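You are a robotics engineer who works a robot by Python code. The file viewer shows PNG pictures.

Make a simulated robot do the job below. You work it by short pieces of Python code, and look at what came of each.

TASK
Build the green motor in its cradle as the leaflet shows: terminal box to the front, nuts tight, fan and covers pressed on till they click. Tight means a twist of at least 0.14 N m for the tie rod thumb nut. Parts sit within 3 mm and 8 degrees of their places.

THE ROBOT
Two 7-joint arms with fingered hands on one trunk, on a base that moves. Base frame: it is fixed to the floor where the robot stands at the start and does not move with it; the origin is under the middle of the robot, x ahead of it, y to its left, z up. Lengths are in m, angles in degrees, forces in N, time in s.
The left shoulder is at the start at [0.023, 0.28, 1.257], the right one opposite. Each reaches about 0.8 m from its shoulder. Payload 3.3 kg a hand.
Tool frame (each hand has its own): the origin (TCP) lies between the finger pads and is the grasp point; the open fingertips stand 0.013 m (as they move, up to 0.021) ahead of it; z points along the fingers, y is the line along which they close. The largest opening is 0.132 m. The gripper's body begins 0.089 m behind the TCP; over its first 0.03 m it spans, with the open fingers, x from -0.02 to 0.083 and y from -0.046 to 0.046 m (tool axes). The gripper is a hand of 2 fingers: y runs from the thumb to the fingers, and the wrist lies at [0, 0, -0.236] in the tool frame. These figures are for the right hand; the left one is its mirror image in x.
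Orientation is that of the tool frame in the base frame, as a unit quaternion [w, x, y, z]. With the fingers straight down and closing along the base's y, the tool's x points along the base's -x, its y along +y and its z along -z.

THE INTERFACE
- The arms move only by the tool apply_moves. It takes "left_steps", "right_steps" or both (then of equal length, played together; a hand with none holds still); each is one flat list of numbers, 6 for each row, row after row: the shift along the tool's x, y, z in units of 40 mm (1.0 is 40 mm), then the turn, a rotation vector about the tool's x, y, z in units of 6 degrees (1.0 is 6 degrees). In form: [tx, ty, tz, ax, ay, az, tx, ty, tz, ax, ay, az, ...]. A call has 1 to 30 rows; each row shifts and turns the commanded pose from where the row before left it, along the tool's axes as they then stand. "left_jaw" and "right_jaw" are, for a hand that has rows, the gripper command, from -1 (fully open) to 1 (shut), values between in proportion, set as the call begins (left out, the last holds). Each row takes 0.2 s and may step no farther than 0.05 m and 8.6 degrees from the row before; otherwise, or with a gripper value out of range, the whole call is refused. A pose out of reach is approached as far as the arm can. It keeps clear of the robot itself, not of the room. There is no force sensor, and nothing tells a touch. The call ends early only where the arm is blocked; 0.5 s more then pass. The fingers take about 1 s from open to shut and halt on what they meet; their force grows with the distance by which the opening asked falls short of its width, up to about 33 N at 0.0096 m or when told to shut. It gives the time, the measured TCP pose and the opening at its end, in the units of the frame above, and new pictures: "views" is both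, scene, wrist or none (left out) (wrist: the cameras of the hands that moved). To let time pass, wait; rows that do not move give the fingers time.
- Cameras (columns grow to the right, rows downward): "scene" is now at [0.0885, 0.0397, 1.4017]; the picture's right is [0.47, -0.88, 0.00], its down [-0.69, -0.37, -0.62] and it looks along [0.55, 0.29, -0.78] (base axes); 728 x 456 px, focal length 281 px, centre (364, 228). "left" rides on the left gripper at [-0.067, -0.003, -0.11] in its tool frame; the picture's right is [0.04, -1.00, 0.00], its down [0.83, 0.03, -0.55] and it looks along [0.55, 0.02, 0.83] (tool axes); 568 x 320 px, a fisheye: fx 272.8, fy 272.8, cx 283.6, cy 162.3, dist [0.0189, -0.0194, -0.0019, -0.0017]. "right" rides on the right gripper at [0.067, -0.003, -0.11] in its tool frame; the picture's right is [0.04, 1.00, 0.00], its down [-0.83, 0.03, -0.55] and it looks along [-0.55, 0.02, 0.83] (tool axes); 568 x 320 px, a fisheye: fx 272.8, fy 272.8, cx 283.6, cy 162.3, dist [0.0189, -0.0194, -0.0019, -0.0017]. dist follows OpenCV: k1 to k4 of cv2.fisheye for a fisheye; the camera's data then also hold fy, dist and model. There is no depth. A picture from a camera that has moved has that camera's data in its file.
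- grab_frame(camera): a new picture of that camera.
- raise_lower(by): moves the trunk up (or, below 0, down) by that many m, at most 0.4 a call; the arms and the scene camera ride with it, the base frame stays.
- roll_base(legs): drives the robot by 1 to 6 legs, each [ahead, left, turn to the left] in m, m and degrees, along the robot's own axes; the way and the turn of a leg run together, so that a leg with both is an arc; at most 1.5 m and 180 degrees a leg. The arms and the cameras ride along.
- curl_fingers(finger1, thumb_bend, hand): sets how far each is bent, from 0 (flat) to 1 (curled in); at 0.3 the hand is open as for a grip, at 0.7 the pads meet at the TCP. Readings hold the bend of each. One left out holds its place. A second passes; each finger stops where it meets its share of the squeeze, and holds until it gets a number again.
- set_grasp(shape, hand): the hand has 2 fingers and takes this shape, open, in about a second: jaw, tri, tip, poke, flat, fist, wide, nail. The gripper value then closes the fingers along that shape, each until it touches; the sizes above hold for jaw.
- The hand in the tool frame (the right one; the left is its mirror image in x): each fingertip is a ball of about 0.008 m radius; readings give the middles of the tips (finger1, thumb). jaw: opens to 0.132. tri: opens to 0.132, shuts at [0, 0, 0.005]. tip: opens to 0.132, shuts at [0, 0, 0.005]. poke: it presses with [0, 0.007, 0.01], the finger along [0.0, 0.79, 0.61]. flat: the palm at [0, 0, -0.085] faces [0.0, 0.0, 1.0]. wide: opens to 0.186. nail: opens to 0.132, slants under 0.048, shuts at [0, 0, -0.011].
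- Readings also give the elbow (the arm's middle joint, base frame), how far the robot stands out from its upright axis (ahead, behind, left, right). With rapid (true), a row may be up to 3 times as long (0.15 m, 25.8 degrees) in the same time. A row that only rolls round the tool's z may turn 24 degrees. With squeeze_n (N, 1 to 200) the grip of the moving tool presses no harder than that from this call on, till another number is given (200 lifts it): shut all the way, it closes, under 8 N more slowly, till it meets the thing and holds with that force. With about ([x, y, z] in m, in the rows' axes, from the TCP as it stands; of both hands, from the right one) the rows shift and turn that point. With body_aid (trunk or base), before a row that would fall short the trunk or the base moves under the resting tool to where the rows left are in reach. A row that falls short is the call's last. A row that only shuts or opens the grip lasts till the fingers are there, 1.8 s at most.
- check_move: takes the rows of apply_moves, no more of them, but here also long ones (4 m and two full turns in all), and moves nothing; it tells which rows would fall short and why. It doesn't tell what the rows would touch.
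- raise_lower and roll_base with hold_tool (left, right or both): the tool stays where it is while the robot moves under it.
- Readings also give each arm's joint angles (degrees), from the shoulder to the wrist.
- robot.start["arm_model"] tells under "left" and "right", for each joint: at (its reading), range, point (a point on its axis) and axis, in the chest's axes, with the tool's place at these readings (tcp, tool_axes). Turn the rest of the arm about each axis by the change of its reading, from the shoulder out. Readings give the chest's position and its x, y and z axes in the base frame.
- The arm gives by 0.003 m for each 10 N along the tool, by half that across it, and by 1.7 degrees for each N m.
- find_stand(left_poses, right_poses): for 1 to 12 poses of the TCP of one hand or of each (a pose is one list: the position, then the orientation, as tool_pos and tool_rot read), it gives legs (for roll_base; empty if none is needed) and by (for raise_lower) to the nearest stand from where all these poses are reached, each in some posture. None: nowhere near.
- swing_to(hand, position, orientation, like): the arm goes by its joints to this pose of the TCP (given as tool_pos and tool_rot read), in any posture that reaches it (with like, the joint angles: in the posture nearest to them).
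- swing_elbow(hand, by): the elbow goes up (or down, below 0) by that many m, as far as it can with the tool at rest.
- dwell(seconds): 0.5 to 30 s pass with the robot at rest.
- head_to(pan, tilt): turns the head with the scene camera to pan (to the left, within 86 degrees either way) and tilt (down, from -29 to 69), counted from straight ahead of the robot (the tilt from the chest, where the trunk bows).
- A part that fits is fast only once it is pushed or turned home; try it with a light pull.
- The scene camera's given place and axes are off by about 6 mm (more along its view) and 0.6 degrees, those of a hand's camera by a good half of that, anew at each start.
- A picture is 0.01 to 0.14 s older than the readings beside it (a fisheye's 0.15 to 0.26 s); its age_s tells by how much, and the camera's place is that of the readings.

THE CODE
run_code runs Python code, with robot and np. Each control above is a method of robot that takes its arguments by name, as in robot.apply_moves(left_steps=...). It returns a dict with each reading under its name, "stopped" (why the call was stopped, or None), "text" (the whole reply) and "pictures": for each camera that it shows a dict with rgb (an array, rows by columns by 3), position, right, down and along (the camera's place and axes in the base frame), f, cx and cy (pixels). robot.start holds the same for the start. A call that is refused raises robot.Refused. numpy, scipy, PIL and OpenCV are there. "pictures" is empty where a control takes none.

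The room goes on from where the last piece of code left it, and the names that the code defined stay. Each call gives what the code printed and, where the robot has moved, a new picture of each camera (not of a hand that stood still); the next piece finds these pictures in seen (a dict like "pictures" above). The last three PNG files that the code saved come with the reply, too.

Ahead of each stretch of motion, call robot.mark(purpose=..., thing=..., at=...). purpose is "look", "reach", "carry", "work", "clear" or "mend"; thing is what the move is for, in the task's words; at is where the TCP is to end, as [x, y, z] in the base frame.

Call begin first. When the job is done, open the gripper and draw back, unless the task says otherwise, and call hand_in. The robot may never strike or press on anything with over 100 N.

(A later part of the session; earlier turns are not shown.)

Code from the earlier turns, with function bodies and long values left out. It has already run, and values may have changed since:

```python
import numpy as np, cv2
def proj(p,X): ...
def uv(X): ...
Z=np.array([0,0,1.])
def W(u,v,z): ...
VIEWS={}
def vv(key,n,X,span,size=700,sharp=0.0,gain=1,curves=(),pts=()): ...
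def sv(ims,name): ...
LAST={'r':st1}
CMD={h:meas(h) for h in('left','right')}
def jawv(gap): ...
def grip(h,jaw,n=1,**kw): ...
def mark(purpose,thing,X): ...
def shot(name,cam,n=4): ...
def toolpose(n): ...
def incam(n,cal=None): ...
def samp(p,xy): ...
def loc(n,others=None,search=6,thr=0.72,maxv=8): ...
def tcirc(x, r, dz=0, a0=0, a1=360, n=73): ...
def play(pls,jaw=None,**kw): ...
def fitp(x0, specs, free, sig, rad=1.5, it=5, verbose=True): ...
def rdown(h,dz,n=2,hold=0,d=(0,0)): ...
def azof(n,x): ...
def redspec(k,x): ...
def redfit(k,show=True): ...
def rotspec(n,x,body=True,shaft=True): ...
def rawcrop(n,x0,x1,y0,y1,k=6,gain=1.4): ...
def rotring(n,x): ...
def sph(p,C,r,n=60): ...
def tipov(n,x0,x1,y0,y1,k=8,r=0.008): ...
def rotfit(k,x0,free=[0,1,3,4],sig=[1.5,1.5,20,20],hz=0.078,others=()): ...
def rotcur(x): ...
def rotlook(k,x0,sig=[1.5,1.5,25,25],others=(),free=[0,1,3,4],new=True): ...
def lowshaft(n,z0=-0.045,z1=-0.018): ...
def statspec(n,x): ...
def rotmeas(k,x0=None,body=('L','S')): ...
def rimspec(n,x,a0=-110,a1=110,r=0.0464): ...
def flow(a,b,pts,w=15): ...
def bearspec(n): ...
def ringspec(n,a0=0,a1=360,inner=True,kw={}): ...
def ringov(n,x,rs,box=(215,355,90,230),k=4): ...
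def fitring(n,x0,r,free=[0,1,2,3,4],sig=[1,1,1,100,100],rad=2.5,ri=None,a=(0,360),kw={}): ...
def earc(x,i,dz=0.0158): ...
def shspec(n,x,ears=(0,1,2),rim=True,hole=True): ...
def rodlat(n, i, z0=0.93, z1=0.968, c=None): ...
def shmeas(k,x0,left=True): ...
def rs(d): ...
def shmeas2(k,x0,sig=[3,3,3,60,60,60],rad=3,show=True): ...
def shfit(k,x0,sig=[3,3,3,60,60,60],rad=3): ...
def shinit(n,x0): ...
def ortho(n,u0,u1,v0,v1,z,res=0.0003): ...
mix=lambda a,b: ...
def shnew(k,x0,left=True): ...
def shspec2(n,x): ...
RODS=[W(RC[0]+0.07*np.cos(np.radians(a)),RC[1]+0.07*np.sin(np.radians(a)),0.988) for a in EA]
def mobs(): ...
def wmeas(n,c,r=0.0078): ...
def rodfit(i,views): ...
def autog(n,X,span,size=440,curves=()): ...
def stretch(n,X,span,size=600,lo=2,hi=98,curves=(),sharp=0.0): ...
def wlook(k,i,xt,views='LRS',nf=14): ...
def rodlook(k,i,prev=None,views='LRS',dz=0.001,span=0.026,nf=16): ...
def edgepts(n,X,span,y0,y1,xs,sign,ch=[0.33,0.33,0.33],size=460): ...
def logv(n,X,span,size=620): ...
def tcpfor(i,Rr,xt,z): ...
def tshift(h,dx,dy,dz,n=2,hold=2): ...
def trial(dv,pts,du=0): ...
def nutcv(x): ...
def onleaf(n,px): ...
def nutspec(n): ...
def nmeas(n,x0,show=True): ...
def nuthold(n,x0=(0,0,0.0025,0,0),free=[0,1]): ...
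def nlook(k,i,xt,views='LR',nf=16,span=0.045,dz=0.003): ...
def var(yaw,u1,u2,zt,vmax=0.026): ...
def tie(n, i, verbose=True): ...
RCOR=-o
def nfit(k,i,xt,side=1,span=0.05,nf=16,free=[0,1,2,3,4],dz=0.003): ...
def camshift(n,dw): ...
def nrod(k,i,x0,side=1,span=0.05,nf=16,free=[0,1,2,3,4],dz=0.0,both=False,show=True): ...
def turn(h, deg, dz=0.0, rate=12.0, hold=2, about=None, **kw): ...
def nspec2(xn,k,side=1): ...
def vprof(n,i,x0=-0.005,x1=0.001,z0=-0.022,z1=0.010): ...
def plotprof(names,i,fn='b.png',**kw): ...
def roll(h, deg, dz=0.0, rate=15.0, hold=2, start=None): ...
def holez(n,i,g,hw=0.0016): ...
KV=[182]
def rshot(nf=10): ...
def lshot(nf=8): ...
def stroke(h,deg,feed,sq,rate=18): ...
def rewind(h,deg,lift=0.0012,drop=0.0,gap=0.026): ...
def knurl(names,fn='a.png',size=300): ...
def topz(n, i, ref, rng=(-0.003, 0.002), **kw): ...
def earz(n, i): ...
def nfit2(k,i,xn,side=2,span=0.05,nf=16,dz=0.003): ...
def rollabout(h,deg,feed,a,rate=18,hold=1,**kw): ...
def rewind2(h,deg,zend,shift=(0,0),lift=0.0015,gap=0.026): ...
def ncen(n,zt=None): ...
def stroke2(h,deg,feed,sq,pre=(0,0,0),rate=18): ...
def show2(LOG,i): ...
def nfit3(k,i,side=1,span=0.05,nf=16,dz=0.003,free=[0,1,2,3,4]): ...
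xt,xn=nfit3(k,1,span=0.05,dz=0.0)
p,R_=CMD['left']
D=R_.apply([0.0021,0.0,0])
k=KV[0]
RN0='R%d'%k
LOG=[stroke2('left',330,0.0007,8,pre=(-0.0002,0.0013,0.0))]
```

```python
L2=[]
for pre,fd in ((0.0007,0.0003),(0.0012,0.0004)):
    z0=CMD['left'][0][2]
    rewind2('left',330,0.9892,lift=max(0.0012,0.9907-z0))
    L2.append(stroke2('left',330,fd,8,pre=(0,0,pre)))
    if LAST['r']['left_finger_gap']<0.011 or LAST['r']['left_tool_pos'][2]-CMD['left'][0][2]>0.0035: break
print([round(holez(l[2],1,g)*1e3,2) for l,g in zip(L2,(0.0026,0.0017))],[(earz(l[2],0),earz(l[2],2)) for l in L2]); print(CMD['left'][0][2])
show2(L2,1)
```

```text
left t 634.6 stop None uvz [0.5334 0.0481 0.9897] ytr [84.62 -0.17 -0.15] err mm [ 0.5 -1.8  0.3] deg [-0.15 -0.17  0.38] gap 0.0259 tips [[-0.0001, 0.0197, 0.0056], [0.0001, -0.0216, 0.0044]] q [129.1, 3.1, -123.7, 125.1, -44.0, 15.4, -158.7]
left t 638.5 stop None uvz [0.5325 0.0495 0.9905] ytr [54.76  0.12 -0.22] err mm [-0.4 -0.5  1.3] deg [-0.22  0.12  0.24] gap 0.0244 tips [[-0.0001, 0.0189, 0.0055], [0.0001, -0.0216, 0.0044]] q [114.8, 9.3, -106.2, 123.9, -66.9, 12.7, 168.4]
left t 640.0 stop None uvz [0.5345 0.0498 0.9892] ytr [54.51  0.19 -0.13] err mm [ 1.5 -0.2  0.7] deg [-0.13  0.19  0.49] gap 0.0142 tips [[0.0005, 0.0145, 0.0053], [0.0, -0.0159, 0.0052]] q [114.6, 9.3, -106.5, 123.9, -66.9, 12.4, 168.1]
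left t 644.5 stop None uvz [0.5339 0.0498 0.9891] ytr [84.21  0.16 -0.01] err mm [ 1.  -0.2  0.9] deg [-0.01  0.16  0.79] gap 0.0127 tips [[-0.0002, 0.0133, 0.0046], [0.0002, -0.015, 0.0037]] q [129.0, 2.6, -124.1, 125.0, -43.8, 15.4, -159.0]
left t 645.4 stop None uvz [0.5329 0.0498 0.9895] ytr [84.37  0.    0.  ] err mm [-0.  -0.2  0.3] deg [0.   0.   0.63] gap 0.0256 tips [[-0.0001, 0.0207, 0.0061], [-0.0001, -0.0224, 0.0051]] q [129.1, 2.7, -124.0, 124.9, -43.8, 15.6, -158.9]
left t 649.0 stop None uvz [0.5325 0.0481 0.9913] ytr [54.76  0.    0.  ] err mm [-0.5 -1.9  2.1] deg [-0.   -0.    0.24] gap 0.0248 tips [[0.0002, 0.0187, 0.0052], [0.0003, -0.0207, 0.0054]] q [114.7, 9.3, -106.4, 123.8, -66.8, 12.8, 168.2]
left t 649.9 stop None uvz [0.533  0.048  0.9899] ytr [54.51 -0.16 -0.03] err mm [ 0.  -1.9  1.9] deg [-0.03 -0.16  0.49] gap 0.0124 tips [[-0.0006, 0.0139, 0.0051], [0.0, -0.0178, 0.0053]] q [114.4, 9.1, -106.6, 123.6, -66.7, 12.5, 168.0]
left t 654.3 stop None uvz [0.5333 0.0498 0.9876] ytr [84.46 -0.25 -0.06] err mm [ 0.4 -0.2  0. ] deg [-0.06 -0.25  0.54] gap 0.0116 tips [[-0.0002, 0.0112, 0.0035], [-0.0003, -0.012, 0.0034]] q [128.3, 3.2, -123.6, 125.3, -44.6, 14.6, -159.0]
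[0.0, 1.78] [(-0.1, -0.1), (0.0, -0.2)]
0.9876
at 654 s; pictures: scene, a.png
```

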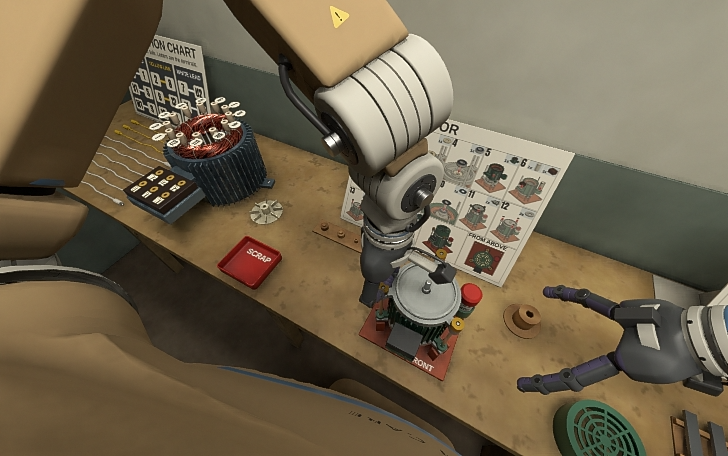

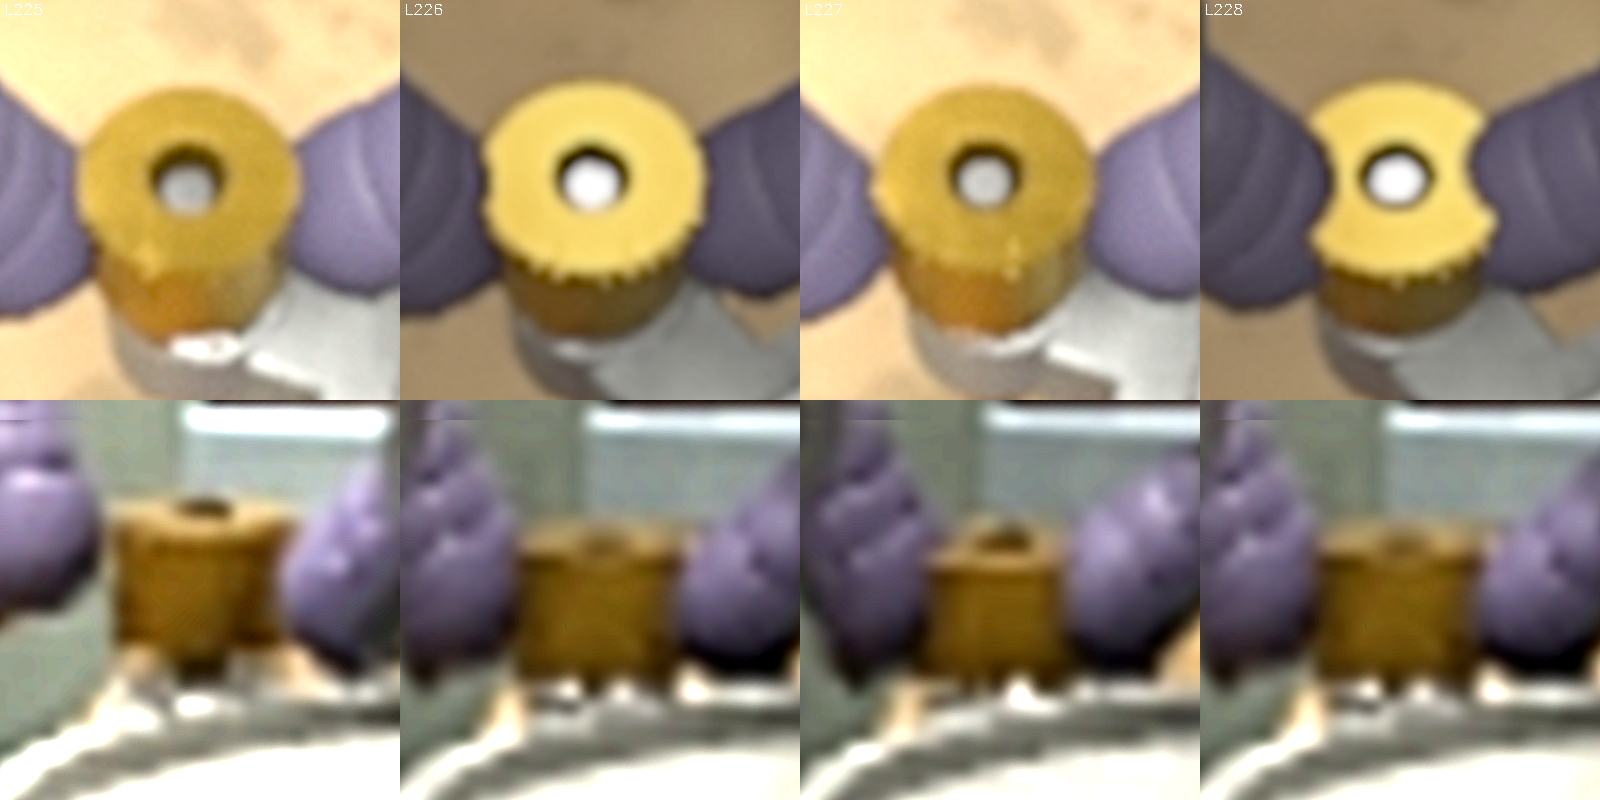

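```python
rewind2('left',80,0.9875,lift=0.001,gap=0.025)
play({'left':[CMD['left']]})
k=KV[0]; KV[0]+=1; n='L%d'%k; shot(n,'left',12); loc(n); r=rshot(12)
tp,tR=toolpose(n); xt=nuthold(n,(0,0,tp[2]-0.9890,0,0))
sv([knurl([n],size=500),stretch(n,RODS[1]-Z*0.006,0.07,500,1,99.5,sharp=0.8),stretch(r,RODS[1]-Z*0.004,0.05,500,1,99.5,sharp=0.8)],'a.png')
```

```text
left t 655.2 stop None uvz [0.5324 0.0495 0.9887] ytr [84.3  -0.17 -0.15] err mm [-0.5 -0.5  0.7] deg [-0.15 -0.17  0.7 ] gap 0.0241 tips [[-0.0001, 0.0194, 0.005], [0.0012, -0.0191, 0.0044]] q [128.5, 3.2, -123.4, 125.2, -44.6, 15.0, -159.0]
left t 656.6 stop None uvz [0.5319 0.0501 0.9882] ytr [164.44   0.23   0.12] err mm [-1.1  0.1  0.7] deg [0.12 0.23 0.56] gap 0.0244 tips [[-0.0003, 0.0201, 0.0054], [0.0003, -0.0211, 0.0055]] q [125.2, 5.1, -119.7, 124.7, -49.9, 14.8, -79.9]
left t 656.8 stop None uvz [0.5318 0.05   0.9882] ytr [164.32   0.23   0.12] err mm [-1.1  0.   0.7] deg [0.12 0.23 0.68] gap 0.0245 tips [[-0.0003, 0.0201, 0.0054], [0.0003, -0.0211, 0.0055]] q [125.2, 5.0, -119.7, 124.7, -49.9, 14.8, -80.0]
L229 matches [('S191', 224), ('S130', 212), ('S112', 210), ('S169', 209), ('S77', 208), ('S161', 207), ('S117', 202), ('S133', 201)]
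S77 L229 80 0.32 | S112 L229 80 0.37 | S117 L229 80 0.37 | S130 L229 80 0.32 | S133 L229 80 0.33 | S161 L229 80 0.35 | S169 L229 80 0.38 | S191 L229 80 0.36 | 
L229 [ 0.3 -0.1  0.1] [0.   0.04 0.16] | 
tool [0.5321 0.0492 0.9887] [164.05   0.22   0.23]
ring in tool mm [-0.16  0.14 -0.32] tilt [0. 0.]
at 667 s; pictures: scene, left, a.png
```

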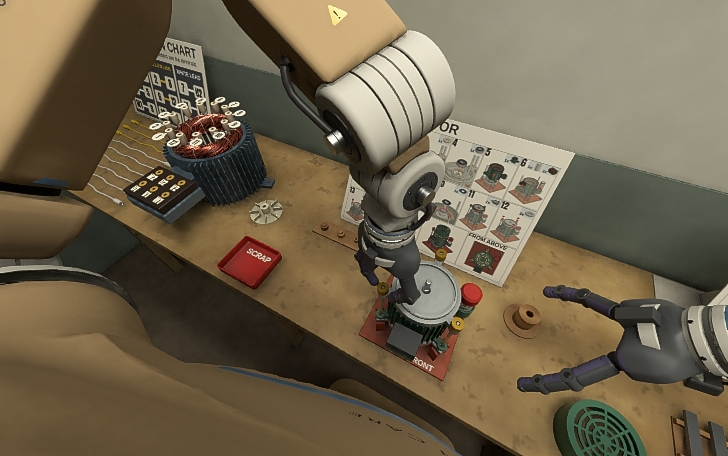

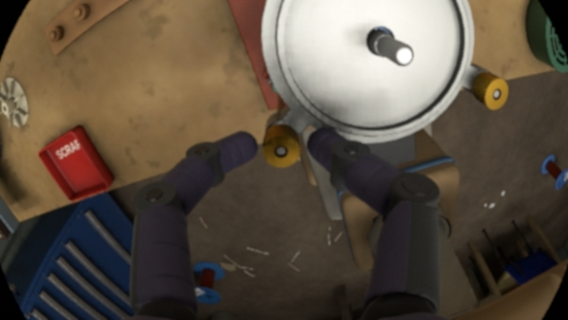

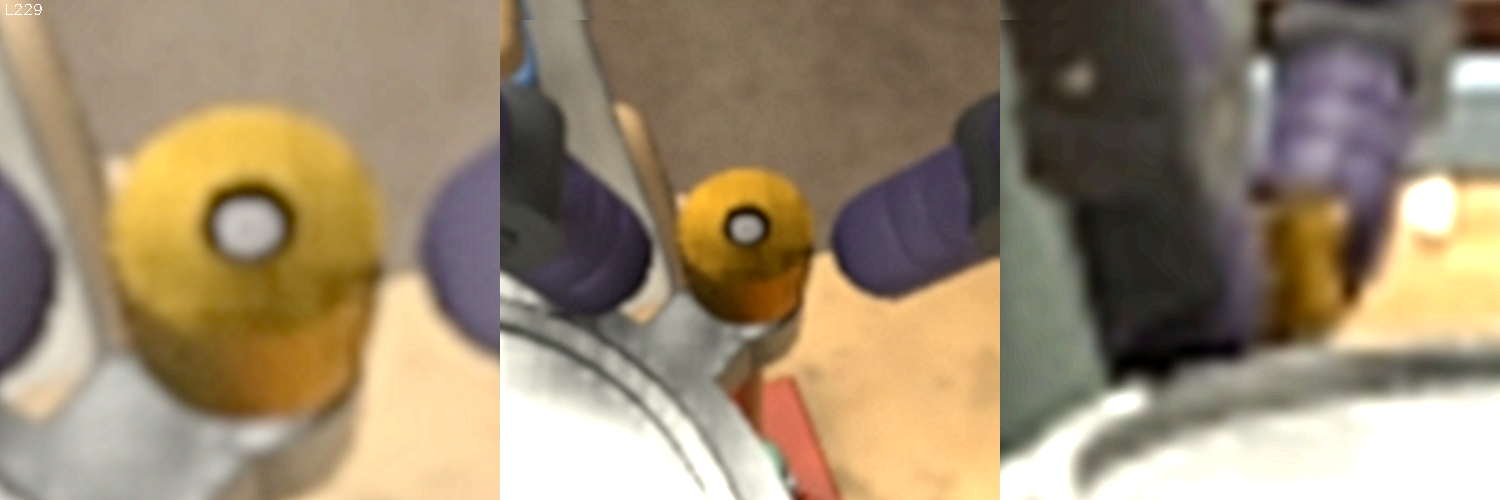

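```python
rdown('left',0.0005,n=1)
grip('left',1.0,3,squeeze_n=8)
a=lshot(8); KV[0]+=1
grip('left',1.0,3,squeeze_n=18)
b=lshot(8); r=rshot(8); KV[0]+=1
sv([knurl([a,b],size=500),stretch(r,RODS[1]-Z*0.004,0.05,500,1,99.5,sharp=0.8)],'a.png')
```

```text
left t 670.7 stop None uvz [0.5317 0.05   0.9882] ytr [164.21   0.23   0.12] err mm [-1.2  0.   1.2] deg [0.12 0.23 0.79] gap 0.0245 tips [[-0.0003, 0.0201, 0.0054], [0.0003, -0.0211, 0.0055]] q [125.3, 5.0, -119.7, 124.7, -49.9, 14.8, -80.2]
left t 672.3 stop None uvz [0.5319 0.0501 0.9877] ytr [164.21   0.23   0.12] err mm [-1.1  0.1  0.7] deg [0.12 0.23 0.79] gap 0.0113 tips [[-0.0003, 0.0131, 0.0051], [-0.0001, -0.0139, 0.0039]] q [125.2, 5.0, -119.7, 124.6, -49.9, 14.8, -80.1]
left t 673.1 stop None uvz [0.5319 0.0502 0.9878] ytr [164.21   0.23   0.12] err mm [-1.1  0.2  0.8] deg [0.12 0.23 0.79] gap 0.009 tips [[-0.0002, 0.0102, 0.0044], [0.0004, -0.0115, 0.0036]] q [125.2, 5.0, -119.7, 124.6, -49.9, 14.8, -80.1]
at 673 s; pictures: scene, left, a.png
```

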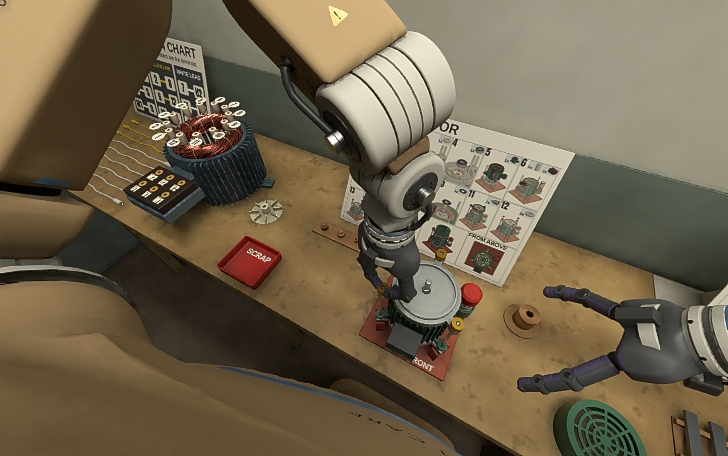

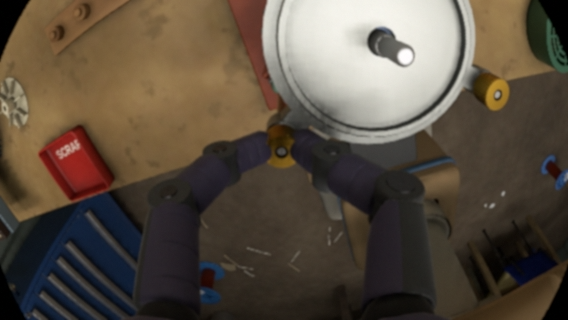

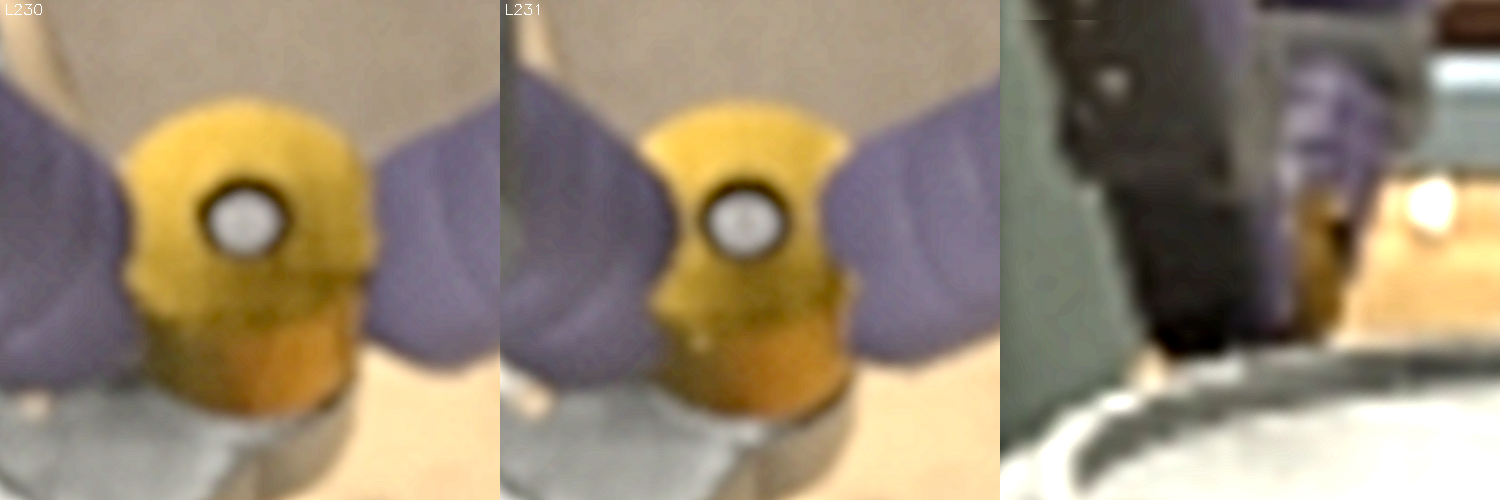

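```python
def kprof(n,zt=-0.0005,rr=(0.0086,0.0089,0.0092),a=(110,250),x0=None):
    c_=incam(n)
    import io,contextlib
    with contextlib.redirect_stdout(io.StringIO()):
        sp=[(c_,lambda x:tcirc(x,0.0031,0,0,360,30),{}),(c_,lambda x:tcirc(x,0.0091,0,-45,45,30),{'ch':(1,0,-1)})]
        x=fitp(np.r_[0,0,zt,0,0,0],sp,[0,1],[2,2],rad=2.5,verbose=False)
    A=np.radians(np.arange(a[0],a[1],0.5)); out=[]
    for r_ in rr:
        Pp=np.stack([x[0]+r_*np.cos(A),x[1]+r_*np.sin(A),np.full(len(A),zt)],1); out.append(samp(c_,proj(c_,Pp)[None])[0].mean(1))
    y=np.mean(out,0); lp=cv2.GaussianBlur(y[:,None],(1,0),0,sigmaY=10)[:,0] if False else np.convolve(np.pad(y,30,'edge'),np.hanning(61)/np.hanning(61).sum(),'valid'); return A,(y-lp)/lp,x
def kspec(n,**kw):
    A,y,x=kprof(n,**kw); w=np.hanning(len(A)); N=np.arange(16,72,1.0); F=np.array([(y*w*np.exp(-1j*k_*A)).sum()/w.sum()*2 for k_ in N]); return N,F,x
for n in('L179','L180','L183','L185','L204','L207','L209','L211','L222','L224','L226','L228','L230','L231'):
    N,F,x=kspec(n); o=np.argsort(-np.abs(F))[:3]; print(n,np.round(x[:2]*1e3,1),[(int(N[i]),round(float(np.abs(F[i])),3)) for i in o])
```

```text
L179 [-1.2  0.3] [(24, 0.037), (25, 0.034), (23, 0.034)]
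L180 [-0.9  0.9] [(19, 0.016), (20, 0.016), (18, 0.015)]
L183 [-0.5  0.4] [(16, 0.015), (17, 0.015), (26, 0.015)]
L185 [-0.5  0.4] [(19, 0.028), (18, 0.026), (20, 0.025)]
L204 [ 0.9 -1.1] [(16, 0.01), (21, 0.008), (17, 0.008)]
L207 [0.3 0. ] [(16, 0.017), (26, 0.016), (31, 0.016)]
L209 [0.  0.4] [(31, 0.014), (32, 0.013), (30, 0.012)]
L211 [-0.5  0.4] [(18, 0.024), (19, 0.023), (17, 0.02)]
L222 [-0.4 -0.1] [(22, 0.019), (16, 0.019), (21, 0.018)]
L224 [ 0.8 -0.4] [(18, 0.017), (19, 0.017), (17, 0.015)]
L226 [-0.1 -0.3] [(24, 0.018), (23, 0.018), (25, 0.015)]
L228 [-0.2  0.2] [(18, 0.014), (17, 0.013), (31, 0.012)]
L230 [-0. -0.] [(16, 0.021), (17, 0.02), (20, 0.018)]
L231 [-0.1  0. ] [(16, 0.029), (17, 0.027), (18, 0.021)]
at 673 s; pictures: none, as the robot has not moved
```

```python
import io,contextlib
def yawlag(n):
    with contextlib.redirect_stdout(io.StringIO()): loc(n)
    tp,tR=toolpose(n); c_=VIEWS[n]['cmd']; rv=np.degrees((tR*c_[1].inv()).as_rotvec()); return round(float(rv[2]),2),np.round(uv(tp-c_[0])*1e3,1)
print('baseline',[(n,yawlag(n)) for n in('L222','L224','L226','L228','L229','L231')])
play({'left':roll('left',80,0.0002,rate=9,hold=0)})
a=lshot(10); r=rshot(14); KV[0]+=1
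print(a,yawlag(a),earz(r,0),earz(r,2))
sv([np.vstack([knurl(['L226','L228',a],size=500),np.hstack([stretch(n,RODS[1]-Z*0.004,0.04,500,1,99.5,sharp=0.8) for n in('R226','R228',r)])])],'a.png')
```

```text
baseline [('L222', (-0.46, array([0.1, 0.1, 1.6]))), ('L224', (-0.13, array([-0.2,  0.1,  1.6]))), ('L226', (-0.17, array([-0.1,  0.2,  0.7]))), ('L228', (-1.38, array([-6.1, -2. ,  2.7]))), ('L229', (-0.95, array([-0.9, -0.7,  1.2]))), ('L231', (-0.91, array([-0.8, -0.5,  1.3])))]
left t 675.6 stop None uvz [0.5323 0.0479 0.9872] ytr [84.3  -0.09 -0.07] err mm [-0.6 -2.1  0.4] deg [-0.07 -0.09  0.7 ] gap 0.0089 tips [[-0.0002, 0.0102, 0.0044], [0.0004, -0.0115, 0.0036]] q [128.9, 2.7, -124.2, 125.0, -43.7, 15.2, -158.9]
L232 (-0.34, array([-0.8,  0.1,  0.6])) 0.0 -0.3
at 676 s; pictures: scene, left, a.png
```

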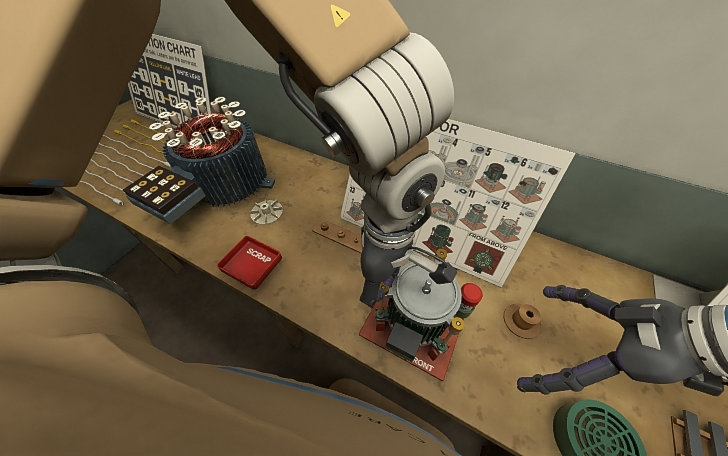

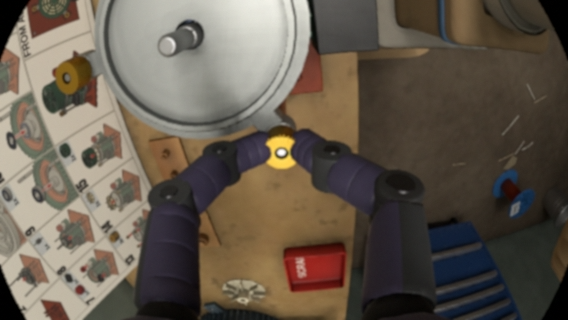

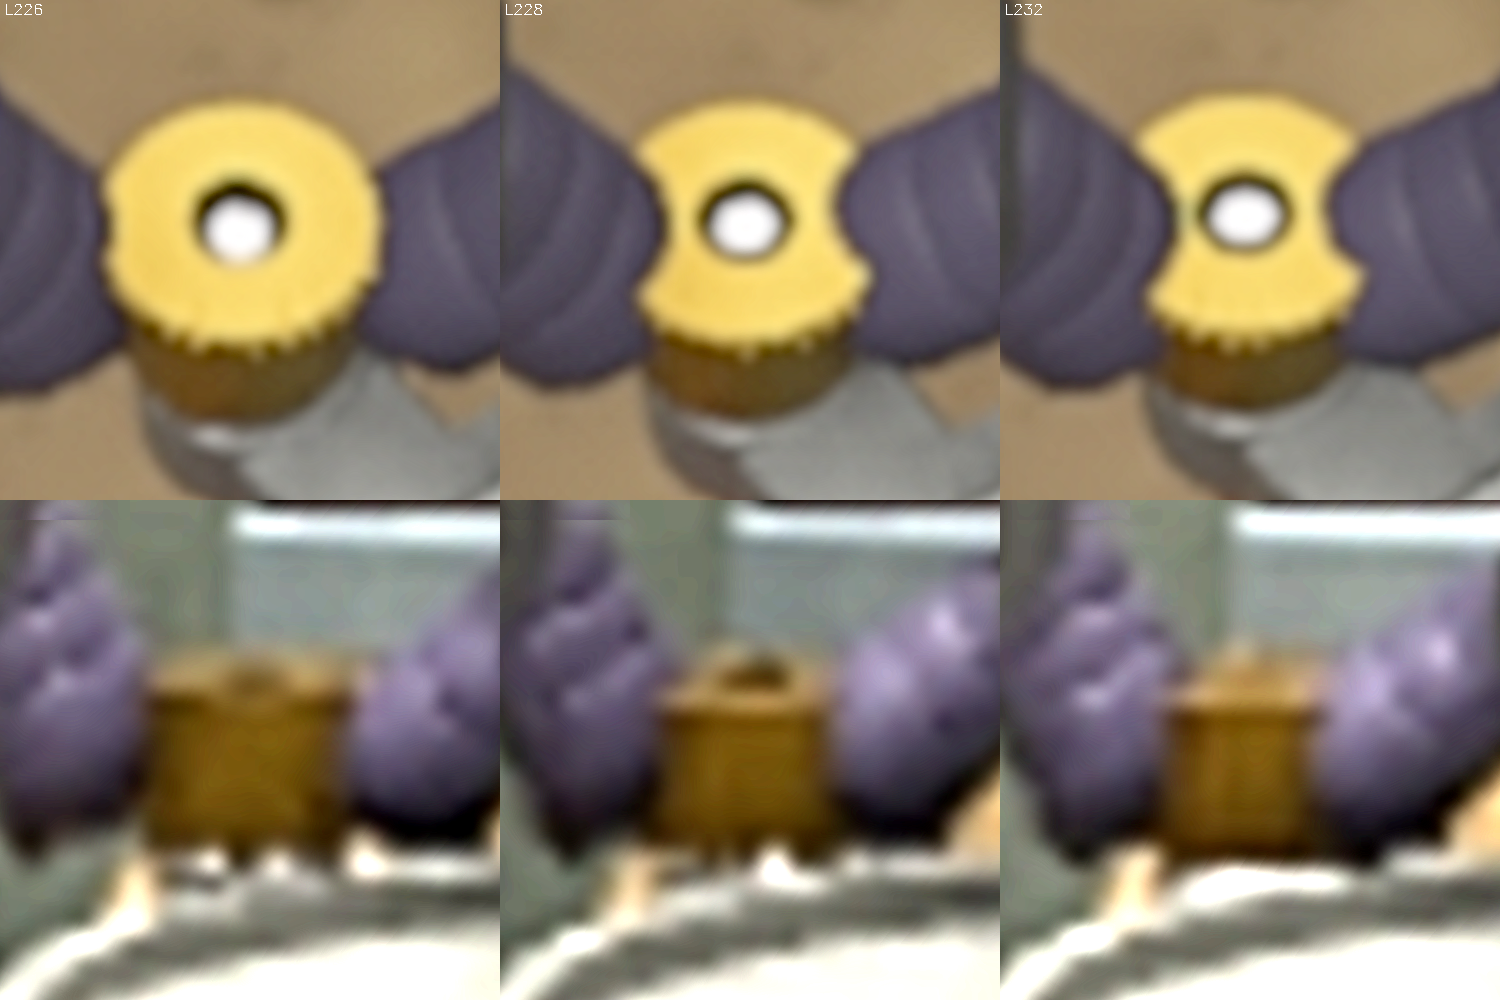

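```python
def tipdepth(n,zt=-0.0003):
    # parallax of the rod tip against the nut's top face in the left camera: tip height over the top face, mm
    c_=incam(n)
    with contextlib.redirect_stdout(io.StringIO()):
        x=np.r_[0,0,zt,0,0,0]
        sp=[(c_,lambda x:tcirc(x,0.0091,0,-50,50,36),{'ch':(1,0,-1)}),(c_,lambda x:tcirc(x,0.0033,0,0,360,30),{'ch':(1,0,-1)})]
        x=fitp(x,sp,[0,1],[3,3],rad=3,verbose=False); x=fitp(x,sp,[0,1],[3,3],rad=1.5,verbose=False)
    g=np.arange(-0.0036,0.00361,0.0001); X_,Y_=np.meshgrid(g,g); Pp=np.stack([x[0]+X_,x[1]+Y_,np.full(X_.shape,zt)],-1); I=samp(c_,proj(c_,Pp.reshape(-1,3)).reshape(len(g),len(g),2)); b=I[...,2]; m=X_**2+Y_**2<0.0033**2
    lo,hi=np.percentile(b[m],[15,97]); w=np.clip((b-lo)/(hi-lo)-0.35,0,0.4)*m; cx,cy=(X_*w).sum()/w.sum(),(Y_*w).sum()/w.sum()
    return round(float(cx/0.61*1e3),2),round(float(cy*1e3),2)
print([(n,tipdepth(n)) for n in('L222','L224','L226','L228','L229','L232')])
print([(n,tipdepth(n)) for n in('L180','L183','L185','L187','L191','L192','L193','L204','L207','L209','L211')])
p,R_=CMD['left']; play({'left':[(p+Z*0.0006,R_)]*3},{'left':jawv(0.025)},squeeze_n=10)
a0=lshot(14); r0=rshot(16); KV[0]+=1; print(a0,tipdepth(a0),topz(r0,1,'R220'))
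```

```text
[('L222', (-2.78, -0.09)), ('L224', (-2.45, -0.07)), ('L226', (-1.84, -0.04)), ('L228', (-0.99, -0.22)), ('L229', (-0.66, -0.04)), ('L232', (-0.79, 0.12))]
[('L180', (-2.67, -0.24)), ('L183', (-2.26, -0.12)), ('L185', (-1.58, -0.1)), ('L187', (-0.56, 0.03)), ('L191', (3.61, -0.16)), ('L192', (0.17, 0.24)), ('L193', (-0.22, 0.59)), ('L204', (-2.47, -0.19)), ('L207', (-2.09, -0.14)), ('L209', (-1.58, -0.03)), ('L211', (-0.62, 0.06))]
left t 676.9 stop None uvz [0.5335 0.0494 0.9878] ytr [84.46 -0.09 -0.07] err mm [ 0.6 -0.5  0.4] deg [-0.07 -0.09  0.54] gap 0.0253 tips [[0.0003, 0.0202, 0.0062], [0.0002, -0.0201, 0.0046]] q [128.9, 2.6, -124.1, 125.0, -43.8, 15.2, -158.7]
L233 (-0.73, -0.07) -2.099999999999987
at 677 s; pictures: scene, left
```

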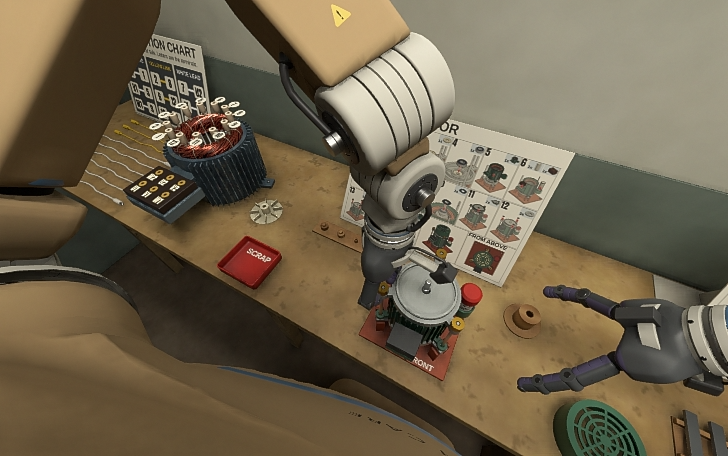

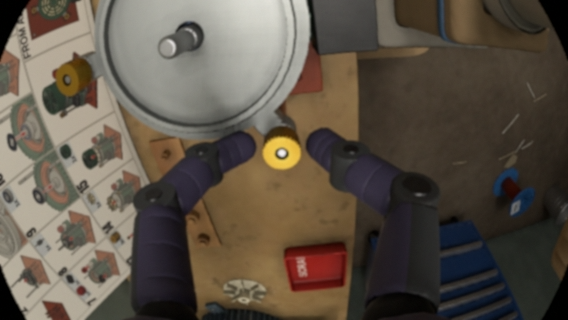

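```python
def hard(h,deg,feed,sq,rate=13,pre=(0,0,0)):
    p,R_=CMD[h]; D=R_.apply([pre[0],pre[1],0]); D[2]=-pre[2]
    play({h:[(p+D,R_)]*3},{h:1.0},squeeze_n=sq); a=lshot(8); KV[0]+=1
    play({h:roll(h,deg,feed,rate=rate,hold=0)}); b=lshot(10); r=rshot(12); KV[0]+=1; return a,b,r
p,R_=CMD['left']; pl=roll('left',-260,0,rate=22.8,hold=0,start=(np.r_[p[:2],0.9910],R_)); pl=[(np.r_[p[:2],0.9895],R_)]+pl+[(np.r_[p[:2],0.9885],pl[-1][1]),(np.r_[p[:2],0.9873],pl[-1][1]),(np.r_[p[:2],0.9873],pl[-1][1])]
play({'left':pl})
n=lshot(8); KV[0]+=1; xt=nuthold(n,(0,0,-0.0003,0,0))
a,b,r=hard('left',262,0.0005,18,pre=(np.clip(xt[0],-0.001,0.001),np.clip(xt[1],-0.001,0.001)*0.7,0))
print(tipdepth(a),tipdepth(b),yawlag(b),earz(r,0),earz(r,2))
sv([np.vstack([knurl(['L232',a,b],size=500),np.hstack([stretch(n,RODS[1]-Z*0.004,0.04,500,1,99.5,sharp=0.8) for n in('R232','R233',r)])])],'a.png')
```

```text
left t 680.5 stop None uvz [0.5336 0.0495 0.9882] ytr [-15.68  -0.11  -0.12] err mm [ 0.6 -0.4  0.9] deg [-0.12 -0.11  0.68] gap 0.0247 tips [[0.0002, 0.0202, 0.005], [-0.0003, -0.0214, 0.0053]] q [117.6, 8.6, -110.3, 124.0, -62.0, 13.4, 98.3]
ring in tool mm [-1.02  0.15 -0.3 ] tilt [0. 0.]
left t 684.2 stop None uvz [0.5326 0.0509 0.9898] ytr [-15.68  -0.11  -0.  ] err mm [0.6 0.8 2.5] deg [-0.   -0.11  0.68] gap 0.0083 tips [[-0.0002, 0.0154, 0.0063], [0.0, -0.0121, 0.0061]] q [117.7, 8.7, -110.3, 124.2, -62.1, 13.4, 98.3]
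left t 689.7 stop None uvz [0.5312 0.0424 0.9921] ytr [82.34 -1.08 -0.51] err mm [-0.7 -7.7  5.3] deg [-0.5  -1.09  0.65] gap 0.0056 tips [[0.0006, 0.0071, 0.0022], [0.0001, -0.0018, 0.0003]] q [129.2, 3.5, -123.3, 125.5, -43.6, 14.9, -160.8]
(-0.24, 0.37) (0.42, 1.59) (-0.96, array([-1.1, -6.8,  3.5])) 3.3 6.9
at 696 s; pictures: scene, left, a.png
```

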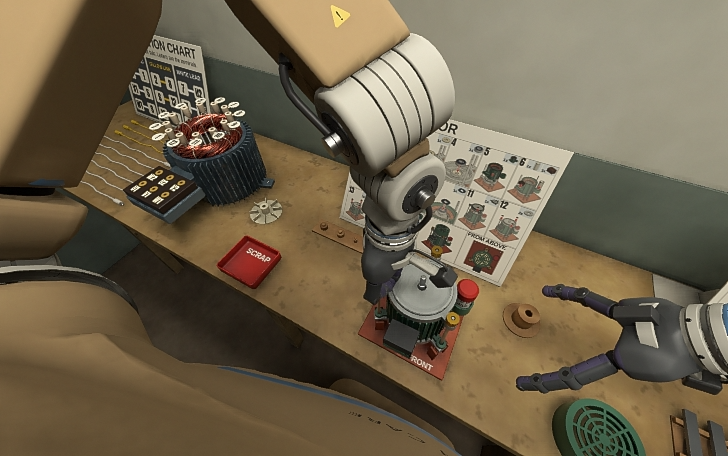

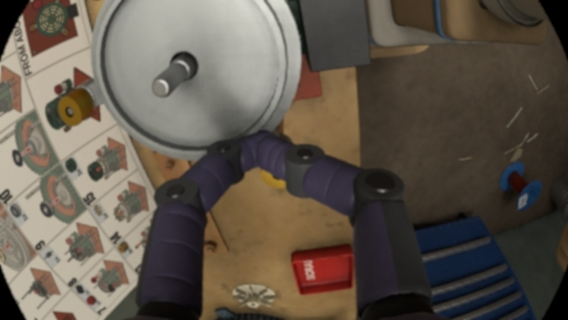

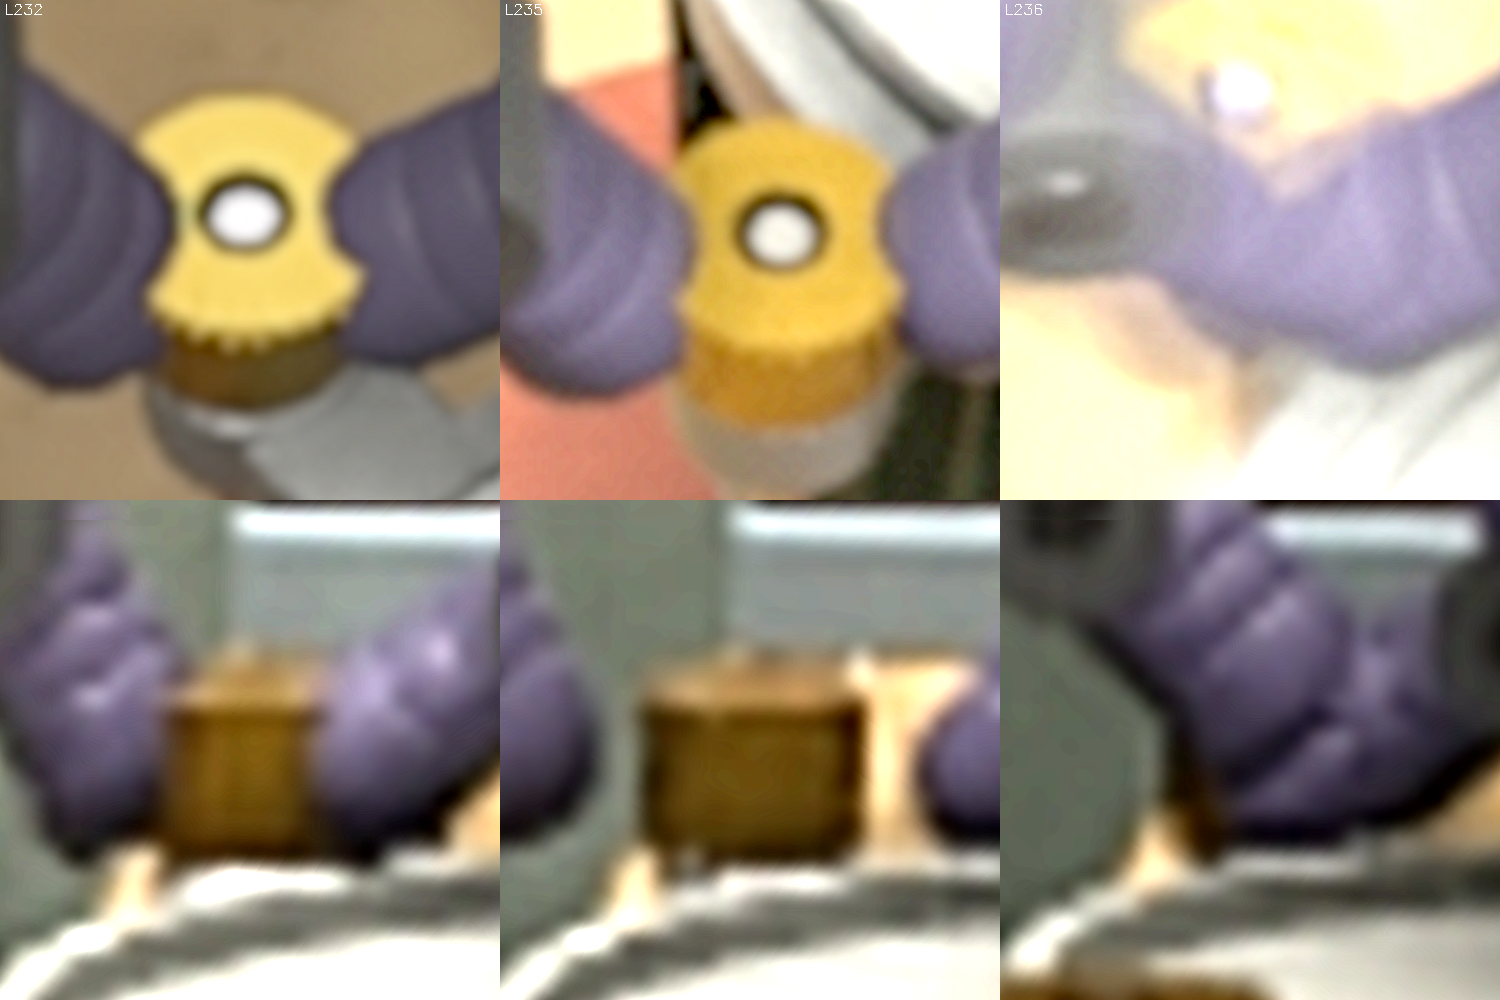

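```python
k=KV[0]; KV[0]+=1; shot('S%d'%k,'scene',12); loc('S%d'%k); shot('L%d'%k,'left',12); shot('R%d'%k,'right',12); loc('R%d'%k,others=['R157','R144','R166','R169']); camshift('R%d'%k,RCOR)
Xc=W(0.5685,-0.0109,0.92)
sv([vv('a',n,Xc,0.27,size=600,gain=1.5,sharp=0.8) for n in('R233','R%d'%k)]+[vv('a','L%d'%k,RODS[1]-Z*0.004,0.08,size=600,gain=1.6,sharp=0.8)],'a.png')
sv([vv('a',n,Xc,0.27,size=600,gain=1.3,sharp=0.8) for n in('S191','S%d'%k)],'b.png')
print(LAST['r']['text'][:700])
```

```text
S237 matches [('S161', 999), ('S169', 891), ('S141', 842), ('S140', 836), ('S139', 835), ('S143', 833), ('S144', 830), ('S77', 817)]
S77 S237 80 0.30 | S139 S237 80 0.28 | S140 S237 80 0.25 | S141 S237 80 0.24 | S143 S237 80 0.26 | S144 S237 80 0.23 | S161 S237 80 0.20 | S169 S237 80 0.20 | 
S237 [-0.1  0.1 -0.1] [-0.01 -0.01  0.  ] | 
R237 matches [('R144', 124), ('R157', 122), ('R169', 117), ('R166', 116)]
R157 R237 80 0.29 | R144 R237 80 0.26 | R166 R237 80 0.12 | R169 R237 80 0.11 | 
R237 [ 1.   0.1 -0.3] [-0.    0.04 -0.02] | 
tool [ 0.5655 -0.1761  0.9998] [84.86 33.01 -0.28]
t: 689.7
left_tool_pos: [0.5043, 0.1723, 0.9921]
left_tool_rot: [0.01, 0.665, 0.747, -0.003]
left_finger_gap: 0.0056
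left_shape: jaw
left_bend: [0.71, 0.74]
left_fingertips: [[0.0006, 0.0071, 0.0022], [0.0001, -0.0018, 0.0003]]
left_joint angles: [129.2, 3.5, -123.3, 125.5, -43.6, 14.9, -160.8]
left_elbow: [0.4447, 0.3342, 1.4246]
right_tool_pos: [0.593, -0.0301, 0.9994]
right_tool_rot: [-0.182, 0.73, -0.621, -0.218]
right_finger_gap: 0.1312
right_shape: jaw
right_bend: [0.3, 0.3]
right_fingertips: [[-0.0004, 0.0742, 0.0051], [-0.0003, -0.0745, 0.0034]]
right_joint angles: [107.6, 44.6, -112.1, 130.9, -41.8, 2.4, 1.0]
right_elbow: [0.6119, -0.3876, 1.3119]
left joints allow a turn about the
at 712 s; pictures: a.png, b.png
```

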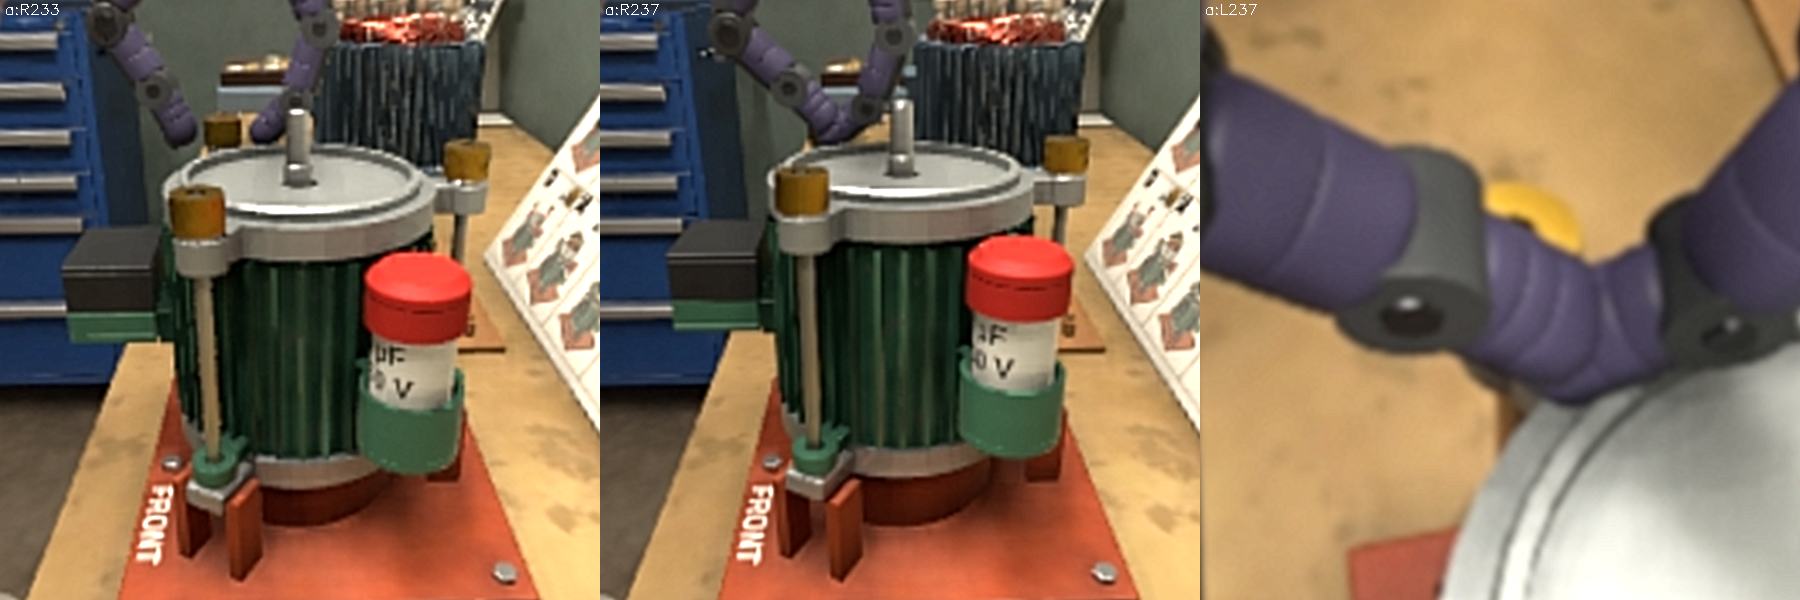

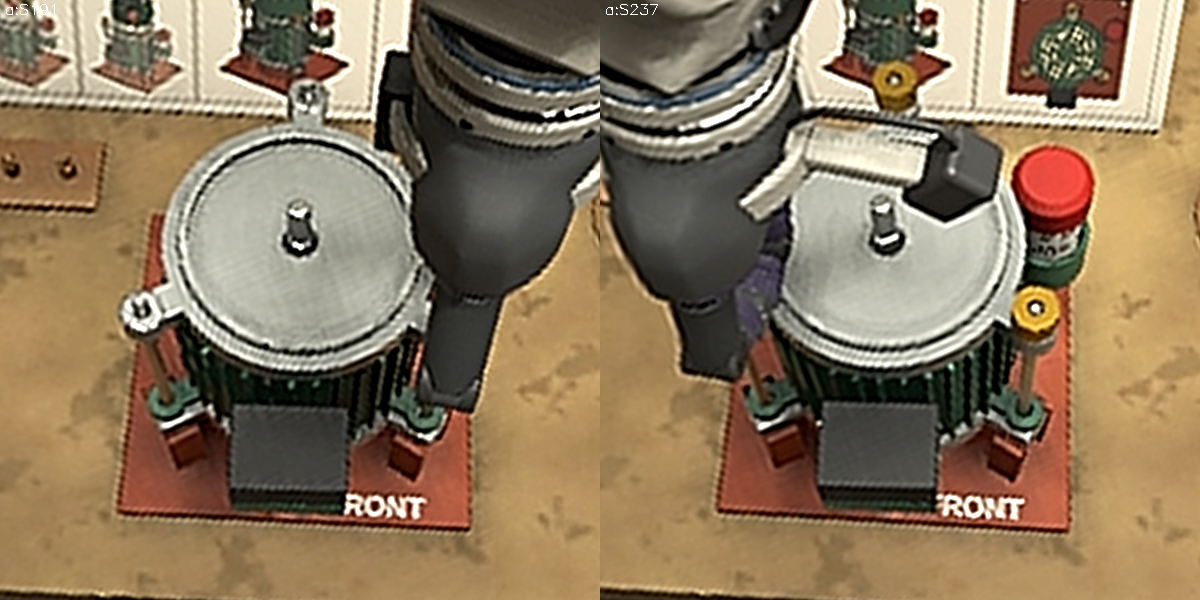

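```python
p,R_=CMD['left']; tgt=W(0.5315,0.033,0.9945)
mark('mend','motor leaning in its cradle',tgt+Z*0.02)
pl=[(p+(tgt-p)*t,R_) for t in np.linspace(0,1,11)[1:]]+[(tgt+Z*dz,R_) for dz in (0.004,0.011,0.018,0.02,0.02)]
play({'left':pl},squeeze_n=6)
k=KV[0]; KV[0]+=1; shot('S%d'%k,'scene',12); loc('S%d'%k); shot('L%d'%k,'left',12); loc('L%d'%k); shot('R%d'%k,'right',16); loc('R%d'%k,others=['R157','R144','R166','R169']); camshift('R%d'%k,RCOR)
print('ears',earz('R%d'%k,0),earz('R%d'%k,2))
sv([vv('a',n,Xc,0.27,size=600,gain=1.5,sharp=0.8) for n in('R233','R%d'%k)]+[vv('a','S%d'%k,Xc,0.27,size=600,gain=1.3,sharp=0.8)],'a.png')
```

```text
left t 716.1 stop None uvz [0.5315 0.032  1.0166] ytr [82.35 -0.09 -0.24] err mm [-0.  -1.   2.1] deg [-0.24 -0.1   0.65] gap 0.0 tips [[-0.0001, 0.0057, 0.005], [-0.0002, -0.0029, 0.0044]] q [132.3, 2.1, -119.7, 123.3, -45.3, 20.9, -159.3]
S238 matches [('S237', 1051), ('S161', 1032), ('S169', 925), ('S141', 851), ('S144', 849), ('S139', 849), ('S140', 848), ('S77', 847)]
S77 S238 80 0.24 | S139 S238 80 0.22 | S140 S238 80 0.29 | S141 S238 80 0.22 | S144 S238 80 0.30 | S161 S238 80 0.21 | S169 S238 80 0.30 | S237 S238 80 0.19 | 
S238 [-0. -0. -0.] [-0.02 -0.01  0.01] | 
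L238 matches [('S238', 141), ('S237', 130), ('S161', 118), ('S61', 115), ('S191', 111), ('S77', 110), ('S56', 109), ('S57', 107)]
S56 L238 80 0.50 | S57 L238 80 0.59 | S61 L238 80 0.48 | S77 L238 80 0.54 | S161 L238 80 0.53 | S191 L238 80 0.45 | S237 L238 80 0.41 | S238 L238 80 0.43 | 
L238 [0.5 1.3 0.5] [-0.03  0.11  0.09] | 
tool [0.5313 0.0331 1.0162] [82.29 -0.03 -0.07]
R238 matches [('R157', 120), ('R144', 119), ('R169', 115), ('R166', 115)]
R157 R238 80 0.23 | R144 R238 80 0.21 | R166 R238 80 0.09 | R169 R238 80 0.09 | 
R238 [ 0.8 -0.1 -0.5] [-0.03  0.12 -0.02] | 
tool [ 0.5655 -0.1758  0.9997] [84.88 33.01 -0.25]
ears 0.1 0.3
at 731 s; pictures: scene, left, a.png
```

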